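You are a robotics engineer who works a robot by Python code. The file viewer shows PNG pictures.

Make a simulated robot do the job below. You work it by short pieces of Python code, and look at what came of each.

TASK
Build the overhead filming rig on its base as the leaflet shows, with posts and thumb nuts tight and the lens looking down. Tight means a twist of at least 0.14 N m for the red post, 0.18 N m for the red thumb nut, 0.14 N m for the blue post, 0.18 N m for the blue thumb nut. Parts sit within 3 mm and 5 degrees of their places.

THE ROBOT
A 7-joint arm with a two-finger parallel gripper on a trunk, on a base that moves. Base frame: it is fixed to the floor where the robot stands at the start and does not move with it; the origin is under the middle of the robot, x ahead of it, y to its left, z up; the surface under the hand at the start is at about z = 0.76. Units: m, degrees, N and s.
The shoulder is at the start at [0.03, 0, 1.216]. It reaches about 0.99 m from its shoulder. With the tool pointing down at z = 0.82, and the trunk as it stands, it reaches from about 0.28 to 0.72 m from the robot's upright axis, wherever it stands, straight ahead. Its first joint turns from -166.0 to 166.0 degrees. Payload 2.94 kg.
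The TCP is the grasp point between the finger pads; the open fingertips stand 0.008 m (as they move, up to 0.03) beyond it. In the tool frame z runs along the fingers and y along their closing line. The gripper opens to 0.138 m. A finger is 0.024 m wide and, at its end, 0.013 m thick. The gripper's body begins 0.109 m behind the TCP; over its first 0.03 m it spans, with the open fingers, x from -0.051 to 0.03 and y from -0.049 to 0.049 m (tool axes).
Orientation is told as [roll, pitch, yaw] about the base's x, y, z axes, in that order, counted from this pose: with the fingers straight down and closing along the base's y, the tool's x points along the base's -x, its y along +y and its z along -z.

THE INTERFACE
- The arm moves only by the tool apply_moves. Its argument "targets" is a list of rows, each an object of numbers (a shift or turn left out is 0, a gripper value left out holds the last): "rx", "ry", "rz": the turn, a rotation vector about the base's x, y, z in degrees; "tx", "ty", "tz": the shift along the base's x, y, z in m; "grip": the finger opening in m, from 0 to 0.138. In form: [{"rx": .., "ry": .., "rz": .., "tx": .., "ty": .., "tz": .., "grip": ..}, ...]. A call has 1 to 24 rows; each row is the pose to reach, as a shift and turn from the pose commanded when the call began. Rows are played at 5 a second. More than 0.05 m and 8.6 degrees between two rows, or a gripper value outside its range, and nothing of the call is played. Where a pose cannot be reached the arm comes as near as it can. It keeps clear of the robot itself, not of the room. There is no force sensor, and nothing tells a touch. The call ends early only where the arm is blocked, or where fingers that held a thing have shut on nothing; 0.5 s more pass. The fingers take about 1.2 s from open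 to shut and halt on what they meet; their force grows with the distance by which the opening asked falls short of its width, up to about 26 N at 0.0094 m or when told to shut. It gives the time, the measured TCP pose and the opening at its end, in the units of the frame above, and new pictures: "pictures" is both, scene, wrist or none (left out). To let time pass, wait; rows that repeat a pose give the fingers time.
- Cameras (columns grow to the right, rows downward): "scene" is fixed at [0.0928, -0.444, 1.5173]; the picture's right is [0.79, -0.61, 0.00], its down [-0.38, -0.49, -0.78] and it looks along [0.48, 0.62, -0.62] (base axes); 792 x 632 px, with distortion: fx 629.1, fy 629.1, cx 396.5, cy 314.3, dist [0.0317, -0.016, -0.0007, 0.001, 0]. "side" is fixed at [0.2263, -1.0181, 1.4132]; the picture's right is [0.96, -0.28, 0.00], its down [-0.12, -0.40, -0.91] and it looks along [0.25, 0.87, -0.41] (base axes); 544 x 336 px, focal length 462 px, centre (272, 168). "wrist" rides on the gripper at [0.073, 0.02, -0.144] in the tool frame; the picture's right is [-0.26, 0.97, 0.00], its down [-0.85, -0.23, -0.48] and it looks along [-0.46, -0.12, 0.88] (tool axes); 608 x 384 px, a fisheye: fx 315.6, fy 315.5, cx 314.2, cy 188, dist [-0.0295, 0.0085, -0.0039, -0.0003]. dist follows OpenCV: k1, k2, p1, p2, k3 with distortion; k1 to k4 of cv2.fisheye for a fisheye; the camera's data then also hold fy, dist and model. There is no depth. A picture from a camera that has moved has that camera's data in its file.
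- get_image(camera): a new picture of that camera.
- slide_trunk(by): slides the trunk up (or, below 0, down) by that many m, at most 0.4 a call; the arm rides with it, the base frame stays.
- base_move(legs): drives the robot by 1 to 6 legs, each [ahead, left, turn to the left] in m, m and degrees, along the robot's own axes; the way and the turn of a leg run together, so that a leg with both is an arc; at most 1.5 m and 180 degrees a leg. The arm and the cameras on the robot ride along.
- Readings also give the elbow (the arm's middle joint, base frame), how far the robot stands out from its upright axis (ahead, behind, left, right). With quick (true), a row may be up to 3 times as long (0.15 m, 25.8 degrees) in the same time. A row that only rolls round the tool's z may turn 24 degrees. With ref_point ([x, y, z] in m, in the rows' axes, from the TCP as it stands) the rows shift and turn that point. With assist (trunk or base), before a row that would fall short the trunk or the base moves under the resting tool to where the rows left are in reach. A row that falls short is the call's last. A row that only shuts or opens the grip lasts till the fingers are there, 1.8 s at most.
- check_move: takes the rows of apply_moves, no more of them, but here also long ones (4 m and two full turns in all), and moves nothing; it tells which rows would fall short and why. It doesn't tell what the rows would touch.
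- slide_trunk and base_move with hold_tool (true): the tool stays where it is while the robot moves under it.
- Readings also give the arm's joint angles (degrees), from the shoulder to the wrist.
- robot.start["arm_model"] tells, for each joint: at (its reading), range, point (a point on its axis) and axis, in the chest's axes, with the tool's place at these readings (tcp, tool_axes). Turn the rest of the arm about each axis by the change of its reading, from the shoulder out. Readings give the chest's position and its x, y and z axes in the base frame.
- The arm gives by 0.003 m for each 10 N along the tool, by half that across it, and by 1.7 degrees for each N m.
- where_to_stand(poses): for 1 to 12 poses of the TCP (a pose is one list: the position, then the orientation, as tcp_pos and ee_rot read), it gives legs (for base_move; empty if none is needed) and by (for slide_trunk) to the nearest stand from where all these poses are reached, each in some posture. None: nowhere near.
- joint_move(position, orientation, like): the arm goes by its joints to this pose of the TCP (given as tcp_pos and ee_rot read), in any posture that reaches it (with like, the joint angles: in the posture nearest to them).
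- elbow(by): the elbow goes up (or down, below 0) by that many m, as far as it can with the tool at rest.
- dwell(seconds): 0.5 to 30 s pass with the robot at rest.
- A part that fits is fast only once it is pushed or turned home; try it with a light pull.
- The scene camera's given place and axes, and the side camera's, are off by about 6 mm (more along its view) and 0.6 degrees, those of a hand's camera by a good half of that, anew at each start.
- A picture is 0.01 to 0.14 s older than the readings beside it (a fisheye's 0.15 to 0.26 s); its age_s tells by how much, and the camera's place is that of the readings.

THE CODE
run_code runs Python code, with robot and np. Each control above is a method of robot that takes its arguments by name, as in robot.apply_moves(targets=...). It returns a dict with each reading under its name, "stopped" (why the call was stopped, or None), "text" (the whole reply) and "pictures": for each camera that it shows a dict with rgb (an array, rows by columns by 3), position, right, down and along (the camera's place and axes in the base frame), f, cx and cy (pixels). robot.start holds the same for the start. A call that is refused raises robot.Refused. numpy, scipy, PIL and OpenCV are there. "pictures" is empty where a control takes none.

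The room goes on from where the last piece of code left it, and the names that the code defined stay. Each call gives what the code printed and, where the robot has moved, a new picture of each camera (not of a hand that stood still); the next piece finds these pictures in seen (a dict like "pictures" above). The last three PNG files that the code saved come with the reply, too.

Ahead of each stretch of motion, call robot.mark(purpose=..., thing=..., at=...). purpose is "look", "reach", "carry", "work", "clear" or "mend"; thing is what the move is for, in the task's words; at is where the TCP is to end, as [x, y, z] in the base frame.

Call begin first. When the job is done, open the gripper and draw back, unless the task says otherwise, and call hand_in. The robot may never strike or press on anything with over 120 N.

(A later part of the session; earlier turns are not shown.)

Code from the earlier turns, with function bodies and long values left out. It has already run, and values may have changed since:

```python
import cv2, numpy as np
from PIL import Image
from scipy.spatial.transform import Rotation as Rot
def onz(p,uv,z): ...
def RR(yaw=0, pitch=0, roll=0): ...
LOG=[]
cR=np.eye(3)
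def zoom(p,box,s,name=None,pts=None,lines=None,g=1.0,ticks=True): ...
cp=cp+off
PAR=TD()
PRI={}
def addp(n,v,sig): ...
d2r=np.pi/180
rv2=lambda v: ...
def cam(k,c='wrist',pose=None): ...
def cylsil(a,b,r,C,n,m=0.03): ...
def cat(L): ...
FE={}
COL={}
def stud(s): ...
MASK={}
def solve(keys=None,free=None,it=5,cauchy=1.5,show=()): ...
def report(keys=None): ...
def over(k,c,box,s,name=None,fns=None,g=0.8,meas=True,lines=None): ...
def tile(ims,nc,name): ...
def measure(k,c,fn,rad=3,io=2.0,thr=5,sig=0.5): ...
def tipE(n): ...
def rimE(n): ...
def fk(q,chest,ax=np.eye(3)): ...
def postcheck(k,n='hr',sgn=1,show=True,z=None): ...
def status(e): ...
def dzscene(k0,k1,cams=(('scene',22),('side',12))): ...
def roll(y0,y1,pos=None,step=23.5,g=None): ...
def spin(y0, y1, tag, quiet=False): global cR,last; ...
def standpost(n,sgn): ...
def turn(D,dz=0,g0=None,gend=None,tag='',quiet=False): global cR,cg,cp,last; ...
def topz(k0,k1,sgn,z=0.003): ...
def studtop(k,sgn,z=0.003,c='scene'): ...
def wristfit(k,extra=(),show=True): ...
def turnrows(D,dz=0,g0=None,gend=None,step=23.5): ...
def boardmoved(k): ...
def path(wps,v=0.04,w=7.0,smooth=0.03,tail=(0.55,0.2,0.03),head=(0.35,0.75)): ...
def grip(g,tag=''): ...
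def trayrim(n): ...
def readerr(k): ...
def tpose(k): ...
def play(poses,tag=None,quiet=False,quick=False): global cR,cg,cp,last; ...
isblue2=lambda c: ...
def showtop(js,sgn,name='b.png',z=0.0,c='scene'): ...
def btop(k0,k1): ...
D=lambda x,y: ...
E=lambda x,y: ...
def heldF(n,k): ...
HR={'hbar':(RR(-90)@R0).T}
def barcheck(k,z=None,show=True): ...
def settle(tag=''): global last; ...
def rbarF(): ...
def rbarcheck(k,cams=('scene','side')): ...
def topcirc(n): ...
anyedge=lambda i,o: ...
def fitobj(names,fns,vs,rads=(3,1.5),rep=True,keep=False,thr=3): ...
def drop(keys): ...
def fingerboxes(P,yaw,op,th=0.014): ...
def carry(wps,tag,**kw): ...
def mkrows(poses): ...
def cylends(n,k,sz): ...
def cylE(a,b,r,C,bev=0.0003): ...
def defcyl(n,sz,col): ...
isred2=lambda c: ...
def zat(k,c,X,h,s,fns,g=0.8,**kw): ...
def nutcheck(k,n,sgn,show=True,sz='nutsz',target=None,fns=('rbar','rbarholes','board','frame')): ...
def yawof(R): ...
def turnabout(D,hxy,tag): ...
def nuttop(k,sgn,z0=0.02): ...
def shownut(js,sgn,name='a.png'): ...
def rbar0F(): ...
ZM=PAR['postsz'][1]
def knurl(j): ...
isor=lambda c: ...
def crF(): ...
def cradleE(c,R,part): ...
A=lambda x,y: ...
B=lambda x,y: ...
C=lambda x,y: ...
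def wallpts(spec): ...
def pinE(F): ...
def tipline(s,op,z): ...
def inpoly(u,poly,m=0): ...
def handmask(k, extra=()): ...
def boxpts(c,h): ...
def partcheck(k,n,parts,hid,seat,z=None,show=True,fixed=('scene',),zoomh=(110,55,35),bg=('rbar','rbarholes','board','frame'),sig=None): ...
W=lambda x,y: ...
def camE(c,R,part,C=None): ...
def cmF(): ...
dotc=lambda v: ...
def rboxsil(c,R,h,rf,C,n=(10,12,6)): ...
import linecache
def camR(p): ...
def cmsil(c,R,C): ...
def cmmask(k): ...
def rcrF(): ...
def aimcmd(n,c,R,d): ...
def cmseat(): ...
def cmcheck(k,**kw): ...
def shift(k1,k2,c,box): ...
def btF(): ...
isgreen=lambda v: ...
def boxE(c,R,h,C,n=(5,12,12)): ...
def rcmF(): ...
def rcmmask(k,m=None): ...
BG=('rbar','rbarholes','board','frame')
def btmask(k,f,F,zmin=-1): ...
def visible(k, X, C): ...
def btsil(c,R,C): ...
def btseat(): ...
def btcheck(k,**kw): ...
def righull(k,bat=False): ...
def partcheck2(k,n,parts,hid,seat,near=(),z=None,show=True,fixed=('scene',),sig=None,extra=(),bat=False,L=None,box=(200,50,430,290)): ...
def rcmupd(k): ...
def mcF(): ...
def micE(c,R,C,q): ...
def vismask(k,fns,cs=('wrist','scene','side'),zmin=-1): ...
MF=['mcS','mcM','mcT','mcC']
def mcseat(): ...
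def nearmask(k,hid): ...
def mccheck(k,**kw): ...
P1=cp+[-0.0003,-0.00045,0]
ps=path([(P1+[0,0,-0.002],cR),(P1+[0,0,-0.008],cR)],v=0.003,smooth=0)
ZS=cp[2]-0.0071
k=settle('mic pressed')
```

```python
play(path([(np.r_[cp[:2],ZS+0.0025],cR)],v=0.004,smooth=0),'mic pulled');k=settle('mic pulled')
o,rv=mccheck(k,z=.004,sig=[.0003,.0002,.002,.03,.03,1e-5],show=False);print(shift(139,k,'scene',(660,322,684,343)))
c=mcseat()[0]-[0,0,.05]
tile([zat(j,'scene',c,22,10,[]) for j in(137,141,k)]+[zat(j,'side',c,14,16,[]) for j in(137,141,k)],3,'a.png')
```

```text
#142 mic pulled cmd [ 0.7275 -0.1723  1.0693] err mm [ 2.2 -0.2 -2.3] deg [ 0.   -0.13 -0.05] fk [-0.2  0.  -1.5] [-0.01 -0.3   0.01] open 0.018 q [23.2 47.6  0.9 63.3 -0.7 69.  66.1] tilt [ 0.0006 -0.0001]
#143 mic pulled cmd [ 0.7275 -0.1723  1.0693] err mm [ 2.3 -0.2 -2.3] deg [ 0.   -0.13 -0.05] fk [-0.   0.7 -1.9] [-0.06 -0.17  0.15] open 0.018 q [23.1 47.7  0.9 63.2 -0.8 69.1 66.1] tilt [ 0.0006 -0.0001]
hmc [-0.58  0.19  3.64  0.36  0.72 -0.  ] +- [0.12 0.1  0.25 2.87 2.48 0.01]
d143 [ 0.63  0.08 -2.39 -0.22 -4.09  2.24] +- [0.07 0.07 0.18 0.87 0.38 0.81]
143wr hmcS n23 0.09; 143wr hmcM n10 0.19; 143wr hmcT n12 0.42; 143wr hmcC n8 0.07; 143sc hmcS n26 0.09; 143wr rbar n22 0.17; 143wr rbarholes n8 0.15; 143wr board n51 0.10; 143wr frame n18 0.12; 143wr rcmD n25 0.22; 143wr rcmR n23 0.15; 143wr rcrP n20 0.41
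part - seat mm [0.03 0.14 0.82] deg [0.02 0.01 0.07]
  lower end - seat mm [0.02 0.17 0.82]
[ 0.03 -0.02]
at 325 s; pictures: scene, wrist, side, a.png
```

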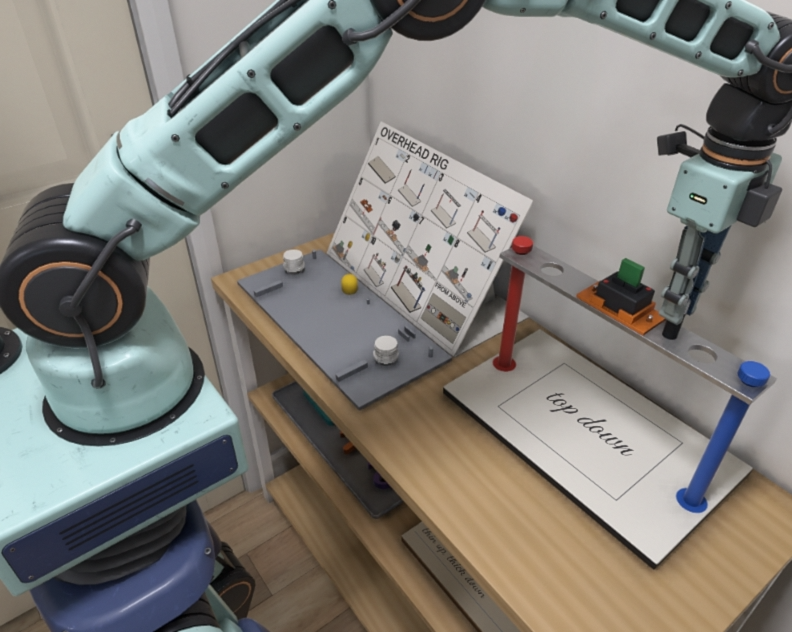

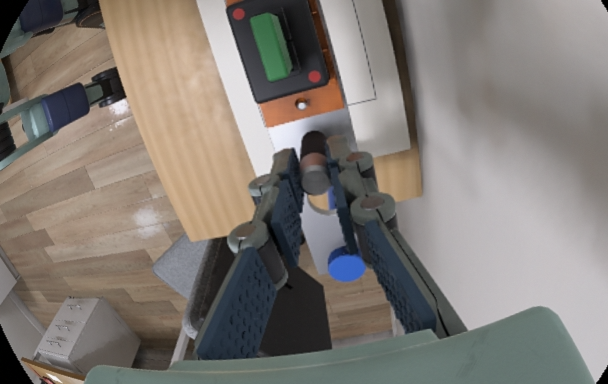

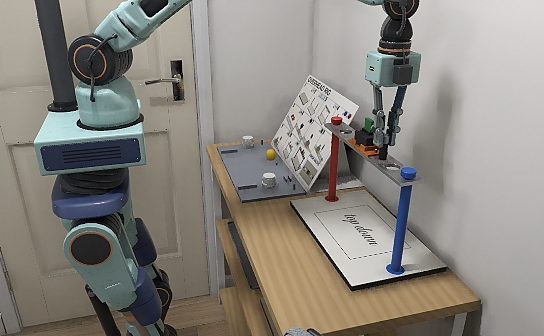

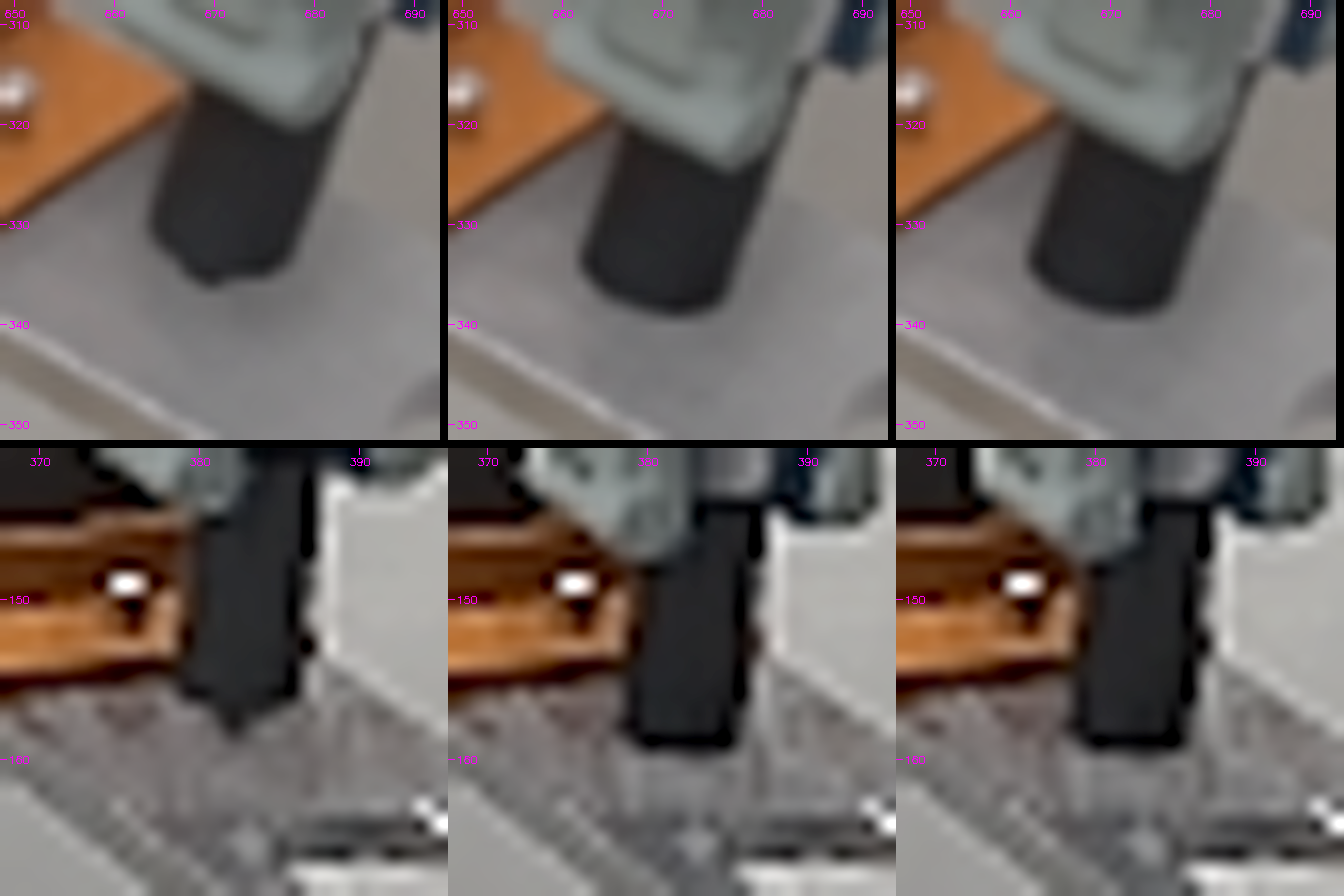

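```python
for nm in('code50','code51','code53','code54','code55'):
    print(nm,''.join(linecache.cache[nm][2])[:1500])
cb=stud(-1) if not isinstance(stud(-1),tuple) else stud(-1)[0];cr_=stud(1) if not isinstance(stud(1),tuple) else stud(1)[0];print(cb,cr_)
js=[j for j in(48,49,50,51,52,53,55) if 'side' in LOG[j]]
tile([zat(j,'side',cb,16,6.5,['rbar'],meas=False) for j in js]+[zat(j,'scene',cb,26,4,['rbar'],meas=False) for j in js]+[zat(j,'scene',cr_,26,4,['rbar'],meas=False) for j in js],len(js),'a.png');print(js)
```

```text
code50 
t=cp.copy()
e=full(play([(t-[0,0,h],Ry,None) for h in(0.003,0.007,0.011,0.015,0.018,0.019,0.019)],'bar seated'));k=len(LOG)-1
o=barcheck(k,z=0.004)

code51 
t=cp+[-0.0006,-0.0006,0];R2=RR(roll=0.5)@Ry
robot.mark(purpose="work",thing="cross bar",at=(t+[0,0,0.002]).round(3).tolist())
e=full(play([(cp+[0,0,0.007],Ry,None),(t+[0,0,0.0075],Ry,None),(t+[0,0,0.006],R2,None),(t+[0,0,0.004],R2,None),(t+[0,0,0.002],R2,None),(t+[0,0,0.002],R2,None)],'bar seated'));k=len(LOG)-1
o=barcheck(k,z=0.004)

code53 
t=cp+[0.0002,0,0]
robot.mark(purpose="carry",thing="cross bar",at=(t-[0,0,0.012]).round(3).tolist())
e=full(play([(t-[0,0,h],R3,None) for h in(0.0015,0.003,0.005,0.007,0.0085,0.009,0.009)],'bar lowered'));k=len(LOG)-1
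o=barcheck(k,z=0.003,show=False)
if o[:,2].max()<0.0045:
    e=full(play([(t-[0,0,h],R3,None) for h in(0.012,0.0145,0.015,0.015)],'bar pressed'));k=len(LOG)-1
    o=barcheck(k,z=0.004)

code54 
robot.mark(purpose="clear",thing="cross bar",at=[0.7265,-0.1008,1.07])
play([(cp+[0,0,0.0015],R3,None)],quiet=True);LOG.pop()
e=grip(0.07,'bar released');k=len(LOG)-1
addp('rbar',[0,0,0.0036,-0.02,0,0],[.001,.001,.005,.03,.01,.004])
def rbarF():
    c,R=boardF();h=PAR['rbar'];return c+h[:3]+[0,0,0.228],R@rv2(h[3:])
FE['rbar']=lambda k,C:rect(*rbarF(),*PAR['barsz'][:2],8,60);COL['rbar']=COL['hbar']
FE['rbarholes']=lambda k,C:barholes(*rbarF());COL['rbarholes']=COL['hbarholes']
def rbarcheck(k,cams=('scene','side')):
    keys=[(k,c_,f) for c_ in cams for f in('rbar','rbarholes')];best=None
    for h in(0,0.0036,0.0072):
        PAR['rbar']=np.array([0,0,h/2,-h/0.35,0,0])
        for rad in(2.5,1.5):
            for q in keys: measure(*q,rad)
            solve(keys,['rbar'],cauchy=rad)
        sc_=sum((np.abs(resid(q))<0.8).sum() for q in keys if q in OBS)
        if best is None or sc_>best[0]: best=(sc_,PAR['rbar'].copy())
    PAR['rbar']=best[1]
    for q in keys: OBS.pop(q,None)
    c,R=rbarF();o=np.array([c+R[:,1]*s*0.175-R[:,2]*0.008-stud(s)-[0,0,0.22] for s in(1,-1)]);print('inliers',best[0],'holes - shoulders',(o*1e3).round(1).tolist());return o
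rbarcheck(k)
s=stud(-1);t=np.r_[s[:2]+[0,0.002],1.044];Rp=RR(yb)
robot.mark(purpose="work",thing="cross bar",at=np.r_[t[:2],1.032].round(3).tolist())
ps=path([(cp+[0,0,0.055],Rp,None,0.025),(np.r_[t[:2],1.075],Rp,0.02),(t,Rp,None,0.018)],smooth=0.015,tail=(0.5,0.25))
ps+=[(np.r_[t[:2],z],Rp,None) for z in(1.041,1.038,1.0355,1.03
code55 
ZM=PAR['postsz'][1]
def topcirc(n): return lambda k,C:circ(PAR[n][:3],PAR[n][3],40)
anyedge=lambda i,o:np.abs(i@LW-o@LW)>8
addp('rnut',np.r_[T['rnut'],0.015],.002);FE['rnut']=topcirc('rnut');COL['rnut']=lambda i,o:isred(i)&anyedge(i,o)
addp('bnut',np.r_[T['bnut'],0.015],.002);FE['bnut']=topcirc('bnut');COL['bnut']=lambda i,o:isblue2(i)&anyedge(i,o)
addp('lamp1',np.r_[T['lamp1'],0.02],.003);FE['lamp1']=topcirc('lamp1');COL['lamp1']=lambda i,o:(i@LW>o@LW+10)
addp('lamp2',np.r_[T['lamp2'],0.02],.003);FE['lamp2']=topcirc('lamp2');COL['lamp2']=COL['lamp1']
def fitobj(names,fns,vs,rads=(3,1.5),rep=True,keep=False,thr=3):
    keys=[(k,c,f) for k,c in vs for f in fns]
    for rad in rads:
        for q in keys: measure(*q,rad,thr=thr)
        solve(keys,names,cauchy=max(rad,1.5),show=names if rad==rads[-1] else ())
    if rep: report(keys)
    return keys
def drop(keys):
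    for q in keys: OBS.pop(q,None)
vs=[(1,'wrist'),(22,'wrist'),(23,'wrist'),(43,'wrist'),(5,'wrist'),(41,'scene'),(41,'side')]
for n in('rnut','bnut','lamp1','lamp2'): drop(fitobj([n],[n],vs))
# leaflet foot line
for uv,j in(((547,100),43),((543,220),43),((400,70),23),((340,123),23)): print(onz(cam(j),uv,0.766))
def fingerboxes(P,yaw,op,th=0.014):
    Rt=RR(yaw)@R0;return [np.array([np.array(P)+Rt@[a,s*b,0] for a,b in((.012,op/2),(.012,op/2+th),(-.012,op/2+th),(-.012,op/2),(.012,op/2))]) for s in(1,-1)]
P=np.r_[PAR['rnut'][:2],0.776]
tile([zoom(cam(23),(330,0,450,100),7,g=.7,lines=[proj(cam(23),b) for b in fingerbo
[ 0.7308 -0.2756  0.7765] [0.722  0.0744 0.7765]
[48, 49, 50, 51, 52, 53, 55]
at 325 s; pictures: a.png
```

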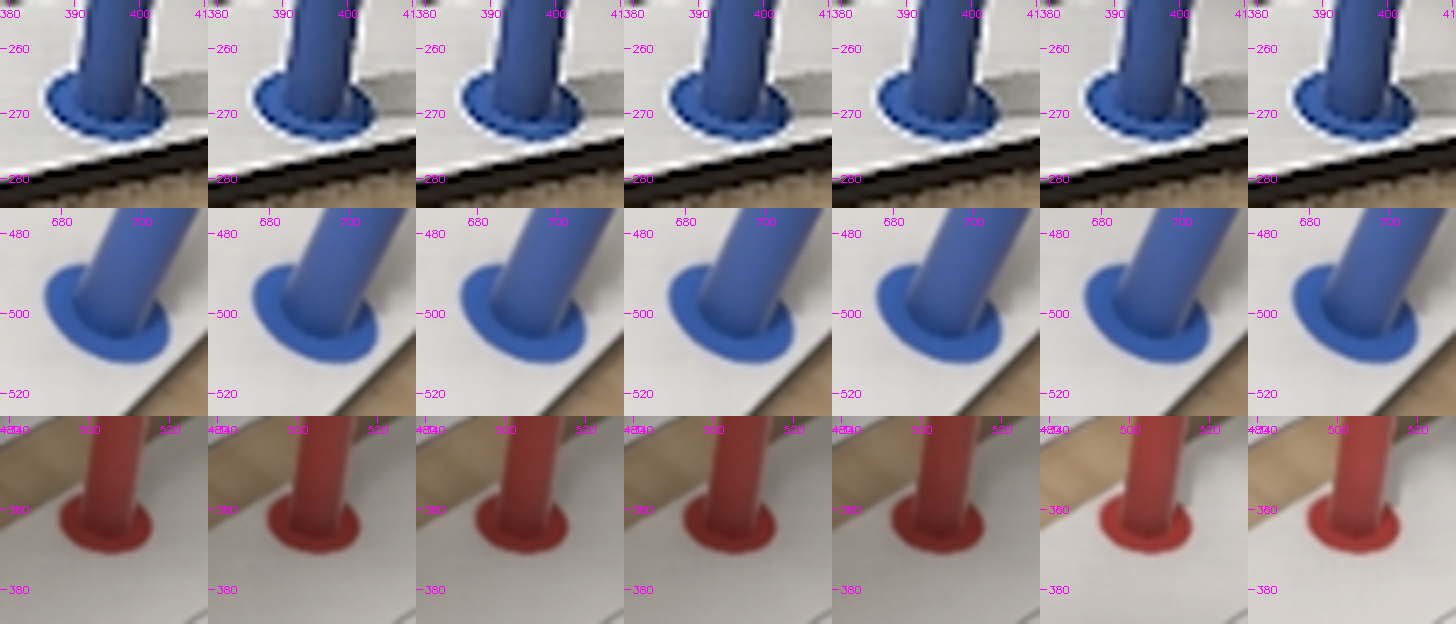

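```python
robot.mark(purpose='clear',thing='microphone',at=(cp+[0,0,.04]).tolist())
play([(np.r_[cp[:2],ZS+0.0004],cR,None)],quiet=True);LOG.pop()
e=grip(0.05,'mic released');k=len(LOG)-1;print(shift(139,k,'scene',(660,328,684,343)))
def hullsil(c,R,tori,C,n=48):
    z=R[:,2];m=c+z*np.mean([t[1] for t in tori]);w=(C-m)/np.linalg.norm(C-m);e1=np.cross(z,w);e1/=np.linalg.norm(e1);e2=np.cross(w,e1)
    ph=2*np.pi*(np.arange(n)+.5)/n;D=np.outer(np.cos(ph),e1)+np.outer(np.sin(ph),e2);N=D.copy()
    for _ in range(4):
        nz=N@z;H=N-nz[:,None]*z;hn=np.linalg.norm(H,axis=1);H/=hn[:,None]
        S=np.array([c+z*t[1]+H*t[0]+N*t[2] for t in tori]);j=np.einsum('tij,ij->ti',S,N).argmax(0);X=S[j,np.arange(n)]
        V=X-C;a=-(V*D).sum(1)/(V@w);N=D+a[:,None]*w;N/=np.linalg.norm(N,axis=1,keepdims=True)
    return X,X+1e-4*np.cross(w,D)
addp('fmsz',[.016,.037,.011,.003],[.001,.002,.002,.002]);addp('fm',[.634,.4195,ZM],[.003,.003,.0003])
def fmF(): return PAR['fm']+[0,0,PAR['fmsz'][1]],np.eye(3)
def foamE(c,R,C):
    r,H,f1,f2=PAR['fmsz'];return cat([hullsil(c,R,[(r-f1,-f1,f1),(r-f2,-H+f2,f2)],C),cylsil(c-R[:,2]*(H-f2),c-R[:,2]*f1,r,C,4,.15)])
isyel=lambda v:(v[...,0]>v[...,2]*1.7+6)&(v[...,1]>v[...,2]*1.4+5)&(v[...,1]>v[...,0]*.66)
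FE['fm']=lambda k,C:foamE(*fmF(),C);COL['fm']=lambda i,o:isyel(i)^isyel(o)
F0=np.array([.634,.4195,.79])
tile([zat(j,'wrist',F0,55,4.2,['fm']) for j in(73,103,132,93)]+[zat(k,'scene',F0,23,10,['fm']),zat(k,'side',F0,15,15,['fm'])],3,'a.png')
```

```text
#144 mic released cmd [ 0.7275 -0.1723  1.0672] err mm [ 2.6 -0.3  0. ] deg [ 0.   -0.23  0.15] fk [0.9 0.3 0.2] [-0.07 -0.21  0.14] open 0.0493 q [23.1 47.9  0.9 62.9 -0.8 69.2 66.1] tilt [0. 0.]
[-0.11  0.54]
at 326 s; pictures: scene, wrist, side, a.png
```

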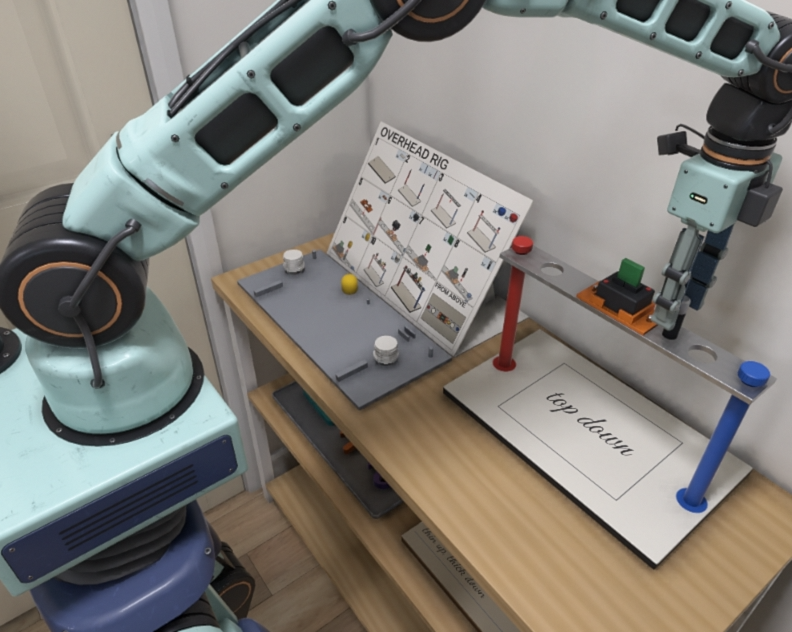

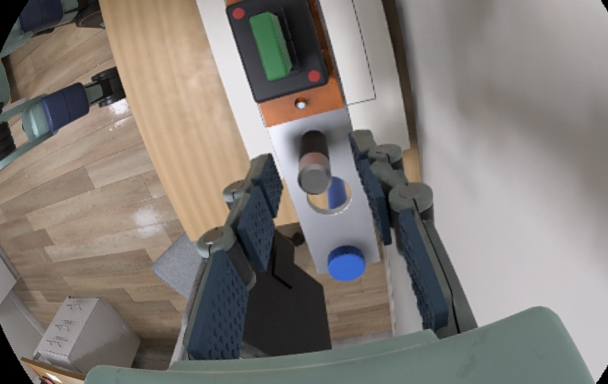

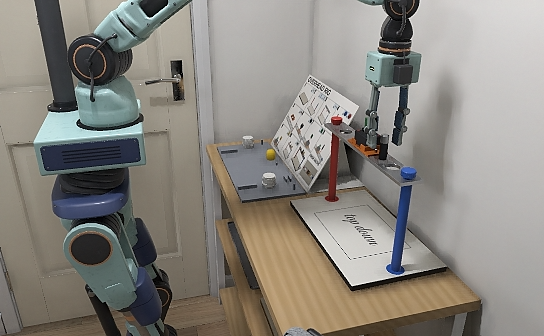

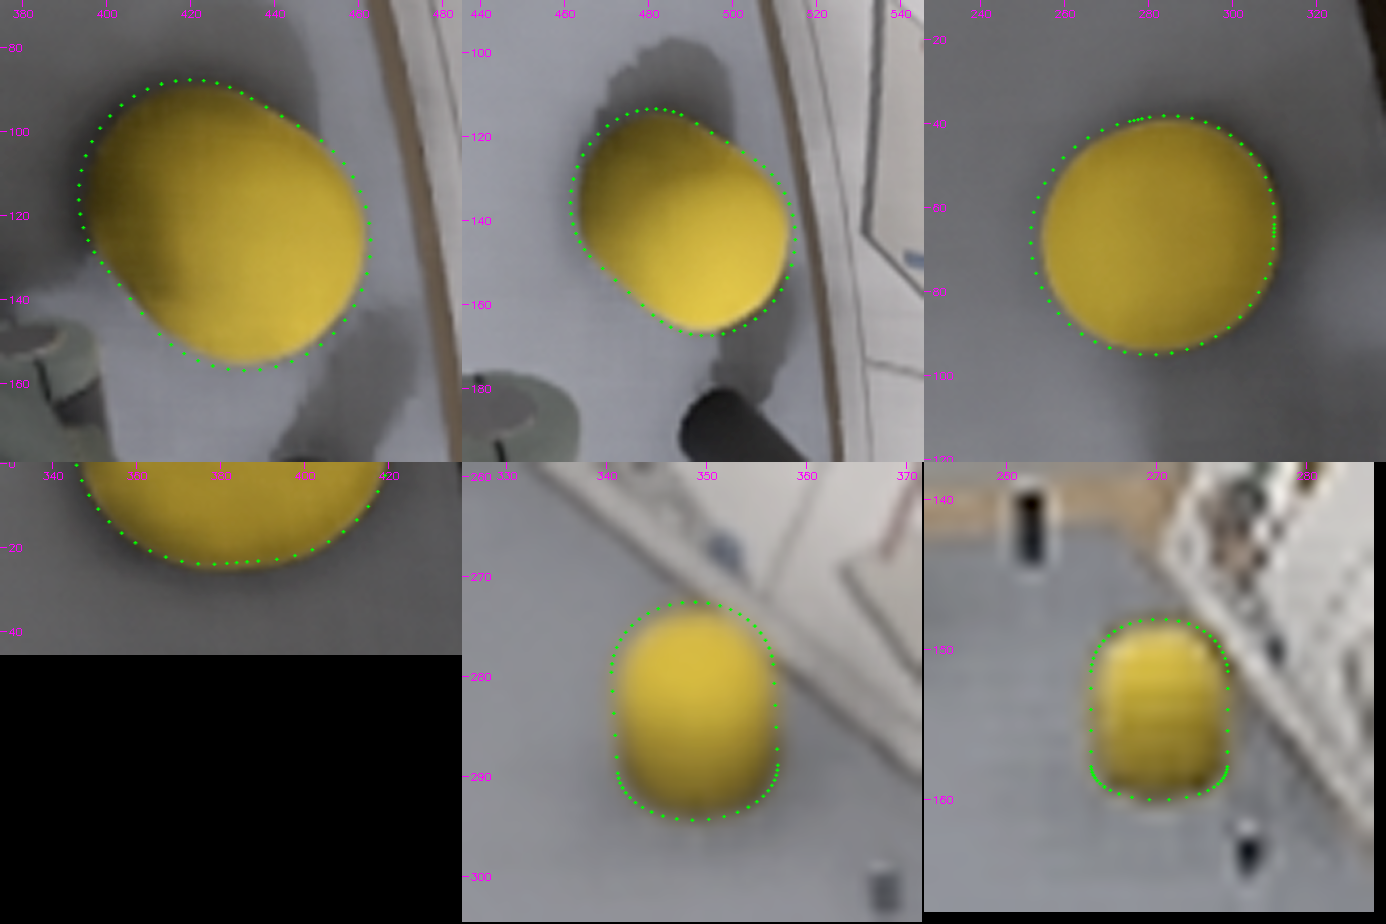

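```python
addp('rmc',[0,0,0.0004,0,0,0],[.001,.001,.002,.03,.03,1e-5]);MC0=mcseat()
def rmcF(): h=PAR['rmc'];return MC0[0]+h[:3],MC0[1]@rv2(h[3:])
RM=['r'+f for f in MF]
for q in 'SMTC': FE['rmc'+q]=(lambda q:lambda k,C:micE(*rmcF(),C,q))(q);COL['rmc'+q]=COL['mc'+q]
k=144;vismask(k,RM);hid=[boxpts(PAR['hmc'][:3]+[0,0,.029],[.009,.009,.029])];nearmask(k,hid);m=handmask(k,hid+righull(k,True))
for f in BG: MASK[(k,'wrist',f)]=m
for c_ in('scene','side'):
    for f in('rmcT','rmcC'): MASK[(k,c_,f)]=lambda u,i:i<0
addp('d144',readerr(k),[.0007]*3+[.15*d2r]*3)
keys=[(k,'wrist',f) for f in BG+('rcmD','rcmR','rcrP')+tuple(RM)]+[(k,'scene',f) for f in RM]
for rad in(3,2,1.2):
    for q in keys: measure(*q,rad,thr=3,io=1.5 if q[2] in RM else 2.)
    solve(keys,['rmc','d144'],cauchy=max(rad,1.5),show=['rmc','d144'] if rad<2 else ())
report(keys);over(k,'wrist',(250,100,390,230),7,'b.png',g=.65);drop(keys)
c,R=rmcF();print('bottom - seat',((c-R[:,2]*.058-MC0[0]+[0,0,.058])*1e3).round(2))
c=mcseat()[0]-[0,0,.04]
tile([zat(j,'scene',c,30,8,[]) for j in(141,143,k)]+[zat(j,'side',c,18,13,[]) for j in(141,143,k)],3,'a.png')
print(shift(143,144,'scene',(669,331,684,343)),shift(143,144,'side',(379,152,390,163)))
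```

```text
rmc [ 0.02  0.28  0.92 -1.79  1.69 -0.  ] +- [0.08 0.12 0.2  2.67 2.08 0.01]
d144 [ 0.85 -0.19  0.23 -0.63 -4.64  3.31] +- [0.05 0.07 0.16 0.88 0.38 0.63]
144wr rbar n41 0.29; 144wr rbarholes n20 0.34; 144wr board n46 0.09; 144wr frame n18 0.11; 144wr rcmD n25 0.24; 144wr rcmR n25 0.12; 144wr rcrP n21 0.53; 144wr rmcS n31 0.10; 144wr rmcM n10 0.08; 144wr rmcT n22 0.19; 144wr rmcC n17 0.14; 144sc rmcS n25 0.06
bottom - seat [-0.08  0.18  0.92]
[-0.12  0.14] [-0.01  0.02]
at 326 s; pictures: b.png, a.png
```

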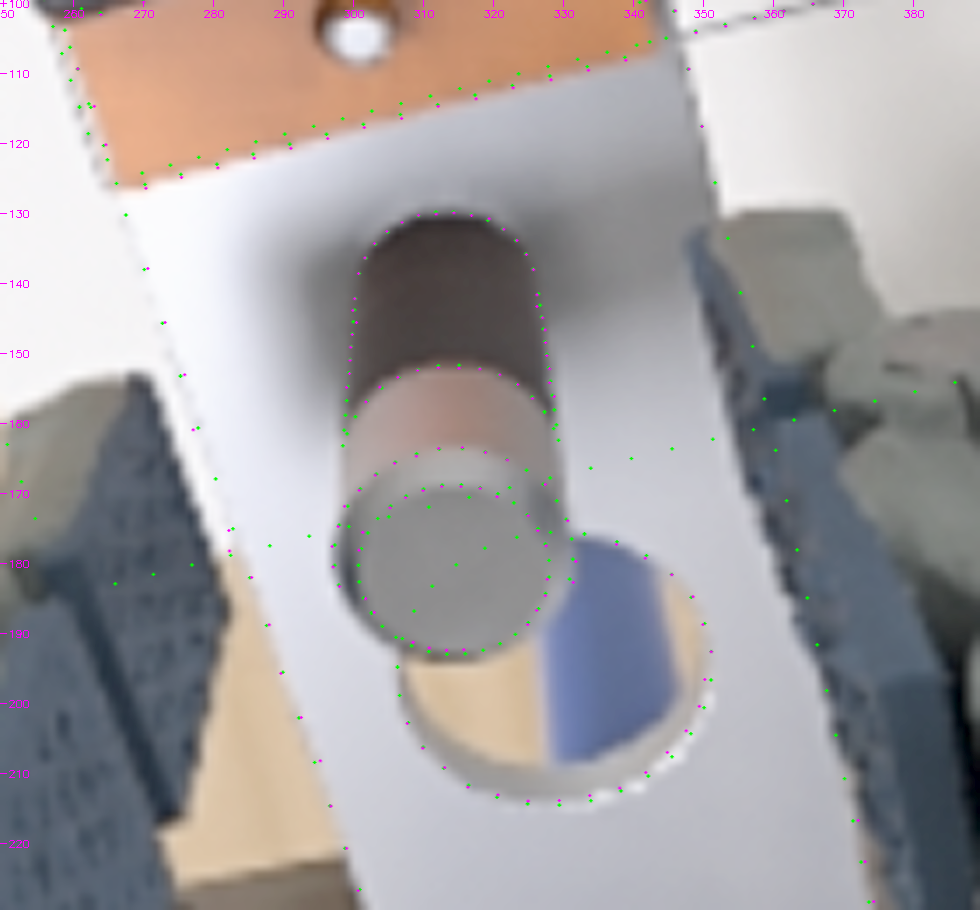

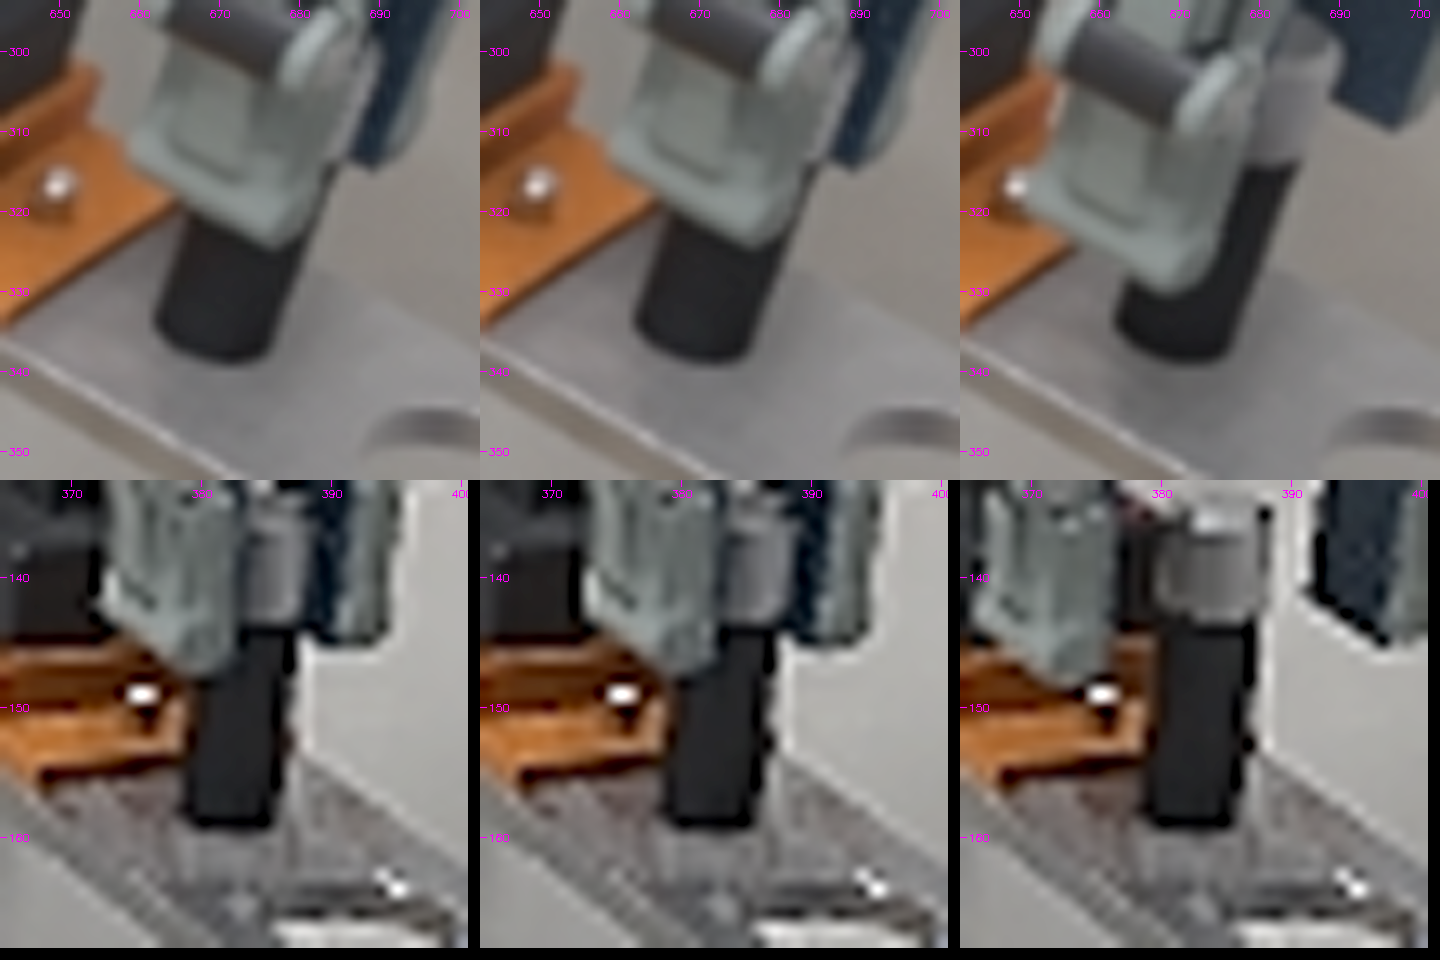

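```python
vs=[(73,'wrist'),(103,'wrist'),(132,'wrist'),(93,'wrist'),(42,'wrist'),(144,'scene'),(144,'side')]
PAR['fmsz'][3]=.006
keys=fitobj(['fm','fmsz'],['fm'],vs,rads=(3,2,1.2))
tile([zat(j,'wrist',F0,55,4.2,['fm']) for j in(73,103,132,42)]+[zat(144,'scene',F0,23,10,['fm']),zat(144,'side',F0,15,15,['fm'])],3,'a.png');drop(keys)
print(onz(cam(132),[(339,20),(347,60),(356,100)],0.766))
Image.fromarray(np.rot90(zoom(cam(73),(440,0,608,200),6,ticks=False))).save('b.png')
Image.fromarray(np.rot90(zoom(cam(2),(430,10,540,110),10,ticks=False),2)).save('c.png')
```

```text
fm [634.53 418.81 768.74] +- [0.04 0.03 0.28]
fmsz [15.9  36.16 13.99  4.25] +- [0.03 0.62 0.81 0.44]
73wr fm n44 0.20; 103wr fm n46 0.17; 132wr fm n56 0.11; 93wr fm n24 0.19; 42wr fm n44 0.32; 144sc fm n51 0.25; 144si fm n56 0.19
[[0.6737 0.4385 0.766 ]
 [0.6729 0.4116 0.766 ]
 [0.6731 0.3839 0.766 ]]
at 326 s; pictures: a.png, b.png, c.png
```

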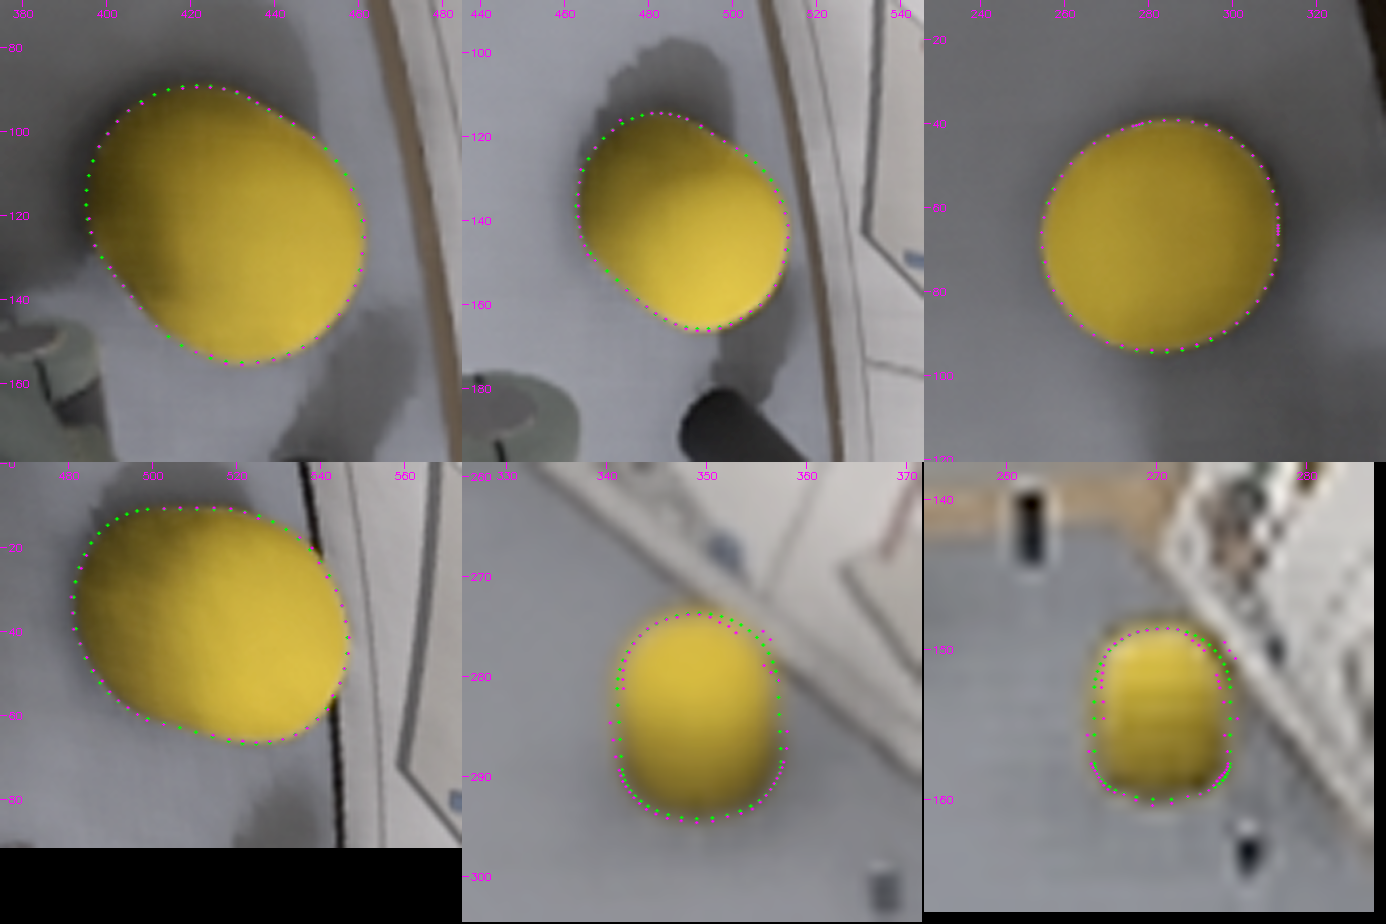

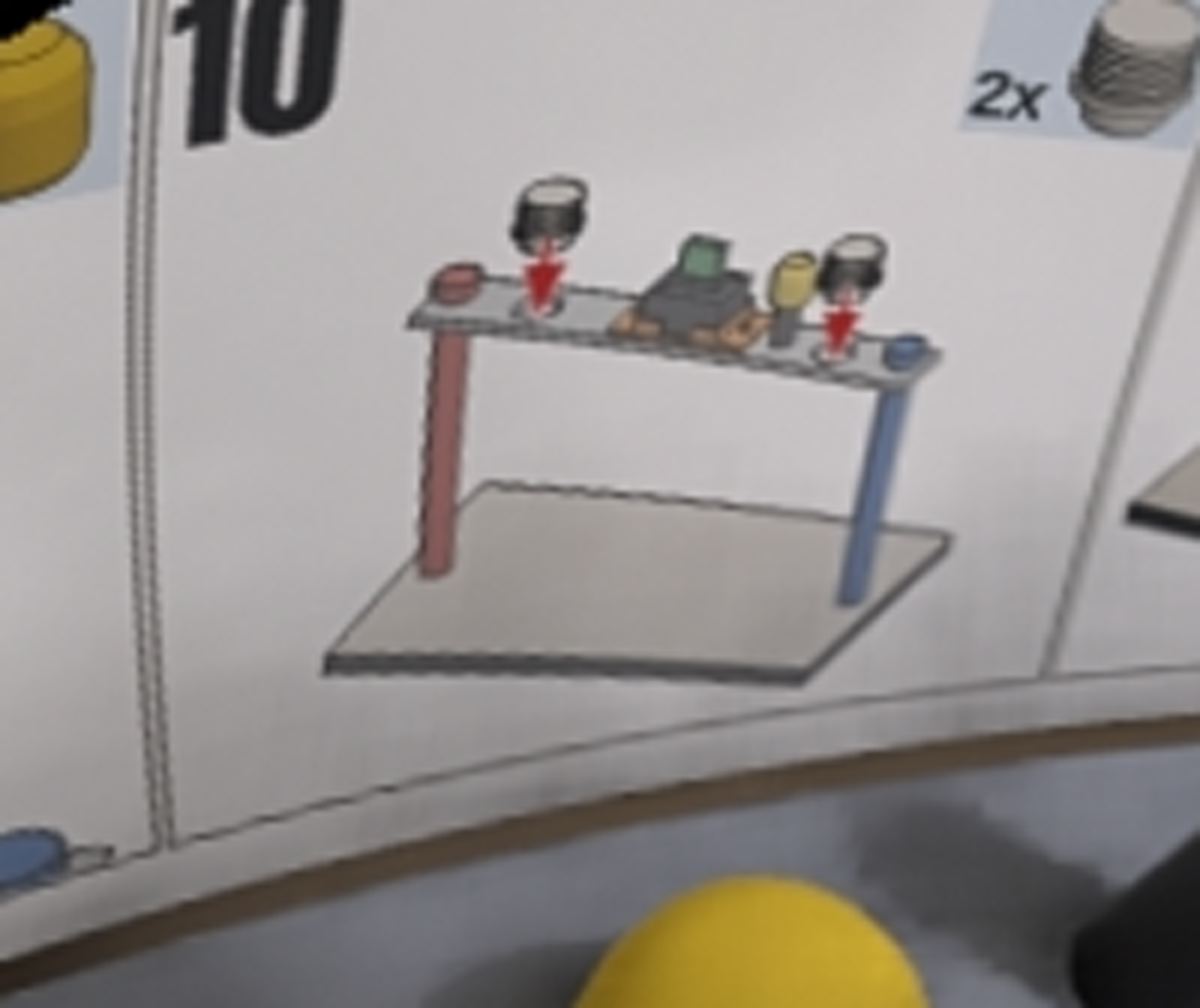

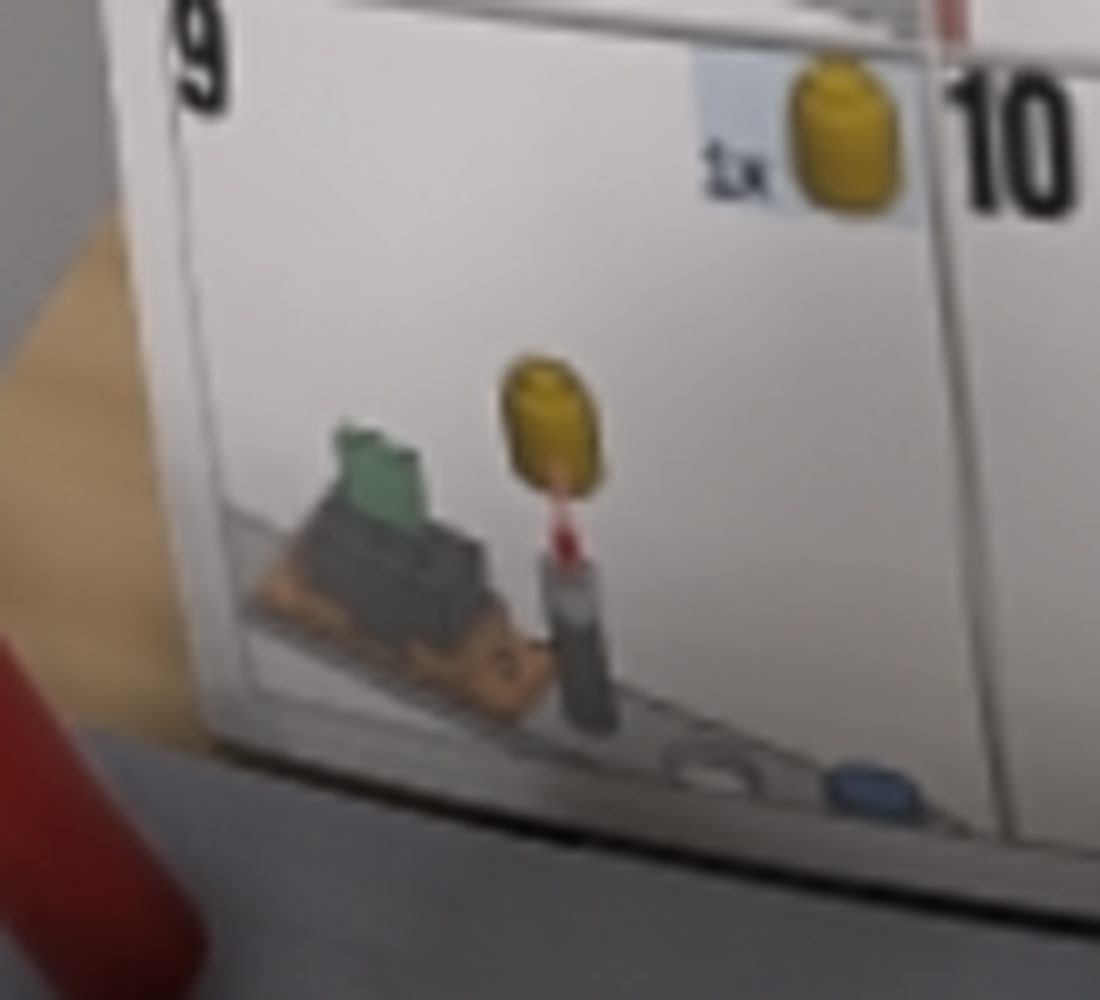

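```python
G=np.array([0.6343,0.4186,0.8075]);Rg=RR(-88.4)
robot.mark(purpose='reach',thing='foam windscreen',at=G.tolist())
wps=[(cp+[0,0,0.05],cR,None,0.028),([0.665,-0.11,1.125],Rg,0.05),([0.615,0.08,1.09],Rg,0.045),([0.62,0.30,0.985],Rg),(G+[-0.002,0,0.085],Rg),(G+[0,0,0.04],Rg,None,0.03),(G,Rg,None,0.018)]
ps=path(wps,v=0.047,smooth=0.022);print(len(ps));print(np.array([p[0] for p in ps]).round(3)[[0,1,2,3,4,5,-8,-7,-6,-5,-4]])
assert len(ps)<=24
play(ps,'at foam');k=settle('at foam')
vismask(k,['fm']);addp('fm',PAR['fm'].copy(),[.0004,.0004,.0002])
keys=fitobj(['d%d'%k,'fm'],['fm'],[(k,'wrist')],rads=(3,2,1.2))
P,Rt=tpose(k);print('in tool',Rt.T@(fmF()[0]-P)*1e3)
tile([zat(k,'wrist',F0,75,5,['fm']),zat(k,'scene',F0,35,10,['fm'])],2,'a.png');drop(keys)
```

```text
24
[[ 0.727 -0.172  1.077]
 [ 0.727 -0.172  1.096]
 [ 0.717 -0.162  1.116]
 [ 0.688 -0.133  1.122]
 [ 0.664 -0.097  1.122]
 [ 0.651 -0.055  1.115]
 [ 0.629  0.386  0.917]
 [ 0.632  0.413  0.889]
 [ 0.634  0.419  0.861]
 [ 0.634  0.419  0.839]
 [ 0.634  0.419  0.821]]
#145 at foam cmd [0.6343 0.4186 0.8075] err mm [ 0.1 -0.1  1.7] deg [0.1 0.1 0.1] fk [-0.3 -0.1  1.1] [0.05 0.07 0.1 ] open 0.0448 q [-32.2  67.2   5.6  72.4  -7.8  40.8 128.6] tilt [0. 0.]
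#146 at foam cmd [0.6343 0.4186 0.8075] err mm [-0.2 -0.4  1.6] deg [0.1 0.1 0.1] fk [-0.7 -0.3  0.6] [0.06 0.07 0.11] open 0.0448 q [-32.2  67.2   5.6  72.5  -7.8  40.7 128.6] tilt [0. 0.]
d146 [-0.07 -0.52  0.51  1.11  1.49  1.84] +- [0.32 0.33 0.33 1.55 1.54 1.57]
fm [634.38 419.01 768.77] +- [0.31 0.32 0.19]
146wr fm n50 0.21
in tool [0.9142 0.1841 3.0799]
at 332 s; pictures: scene, wrist, side, a.png
```

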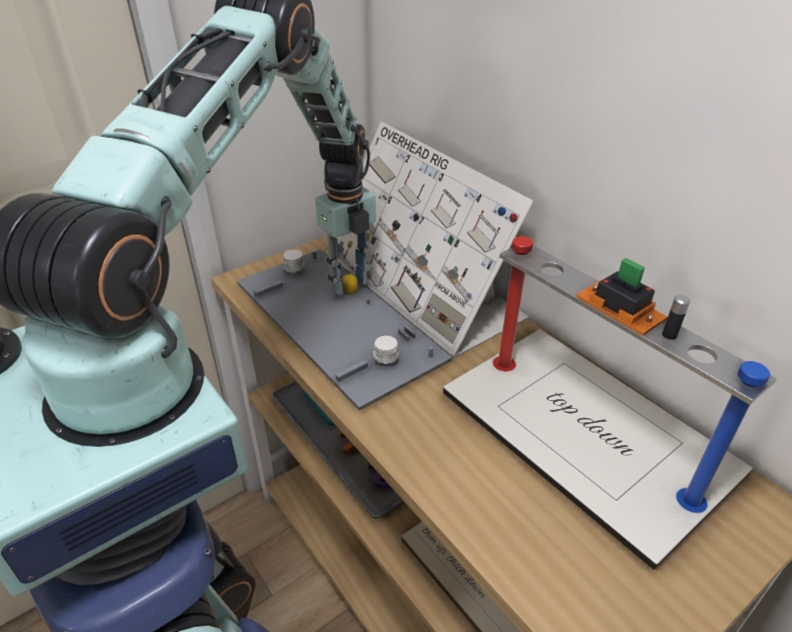

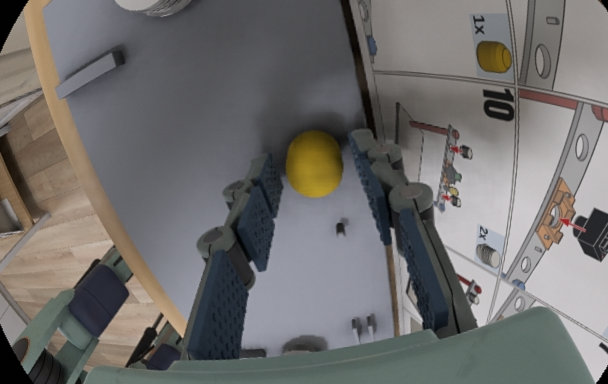

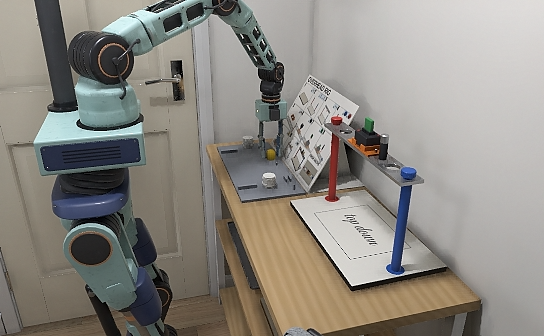

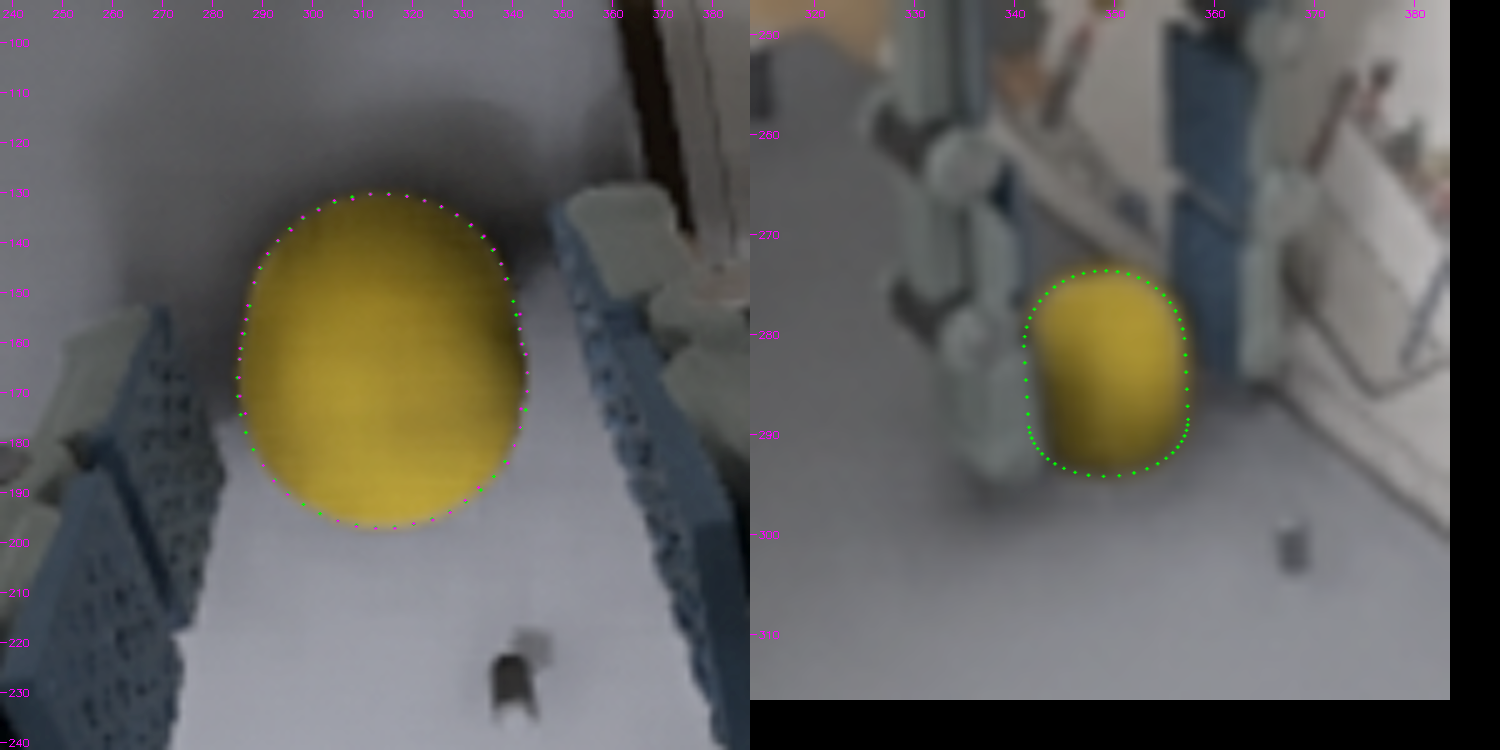

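```python
e=grip(0.024,'foam gripped');k=len(LOG)-1
P,Rt=tpose(146);c,R=fmF();HR['hfm']=HR['hbar']
addp('hfm',np.r_[Rt.T@(c-P),0,0,0],[.001,.001,.0003,.006,.006,1e-5])
FE['hfm']=lambda k,C:foamE(*heldF('hfm',k),C);COL['hfm']=COL['fm']
PAR['d%d'%k]=PAR['d146'].copy();PRI['d%d'%k]=PRI['d146']
vismask(k,['hfm'])
keys=fitobj(['hfm'],['hfm'],[(k,'wrist')],rads=(3,2,1.2))
tile([zat(k,'wrist',F0,75,5,['hfm']),zat(k,'scene',F0,35,10,['hfm'])],2,'a.png');drop(keys)
def fmseat():   # foam's top when its mouth is level with the microphone's top
    c,R=rmcF();return c+[0,0,PAR['fmsz'][1]],MC0[1]
d0=np.array([.0006,0,-.0005,-.001,-.0025,.002])
cs,Rs=fmseat();T,RT=aimcmd('hfm',cs+[0,0,.004],Rs,d0);print(T,Rot.from_matrix(RT).as_euler('xyz',degrees=True))
wps=[(cp+[0,0,0.045],cR,None,0.025),([0.615,0.30,0.99],cR),([0.62,0.08,1.12],RT),([0.665,-0.135,1.145],RT),(T+[0,0,0.035],RT),(T,RT,None,0.02)]
ps=path(wps,v=0.048,smooth=.025);print(len(ps));print(np.array([p[0] for p in ps]).round(3)[[0,1,2,8,10,12,14,15,16,17,18,19,20]])
```

```text
#147 foam gripped cmd [0.6343 0.4186 0.8075] err mm [-0.2 -0.4  1.7] deg [0.1 0.1 0.1] fk [-0.7 -0.3  0.6] [0.06 0.07 0.11] open 0.0313 q [-32.2  67.2   5.6  72.5  -7.8  40.7 128.6] tilt [0. 0.]
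hfm [ 0.7  -0.05  3.01 -0.3   1.08 -0.  ] +- [0.19 0.13 0.25 5.08 5.29 0.01]
147wr hfm n41 0.20
[ 0.7278 -0.1733  1.107 ] [ -0.1587  -0.001  -88.5103]
22
[[ 0.634  0.419  0.816]
 [ 0.634  0.418  0.835]
 [ 0.632  0.407  0.864]
 [ 0.617  0.198  1.05 ]
 [ 0.619  0.116  1.099]
 [ 0.631  0.027  1.126]
 [ 0.651 -0.066  1.137]
 [ 0.662 -0.111  1.142]
 [ 0.687 -0.147  1.144]
 [ 0.719 -0.168  1.139]
 [ 0.727 -0.173  1.122]
 [ 0.728 -0.173  1.112]
 [ 0.728 -0.173  1.108]]
at 332 s; pictures: scene, wrist, side, a.png
```

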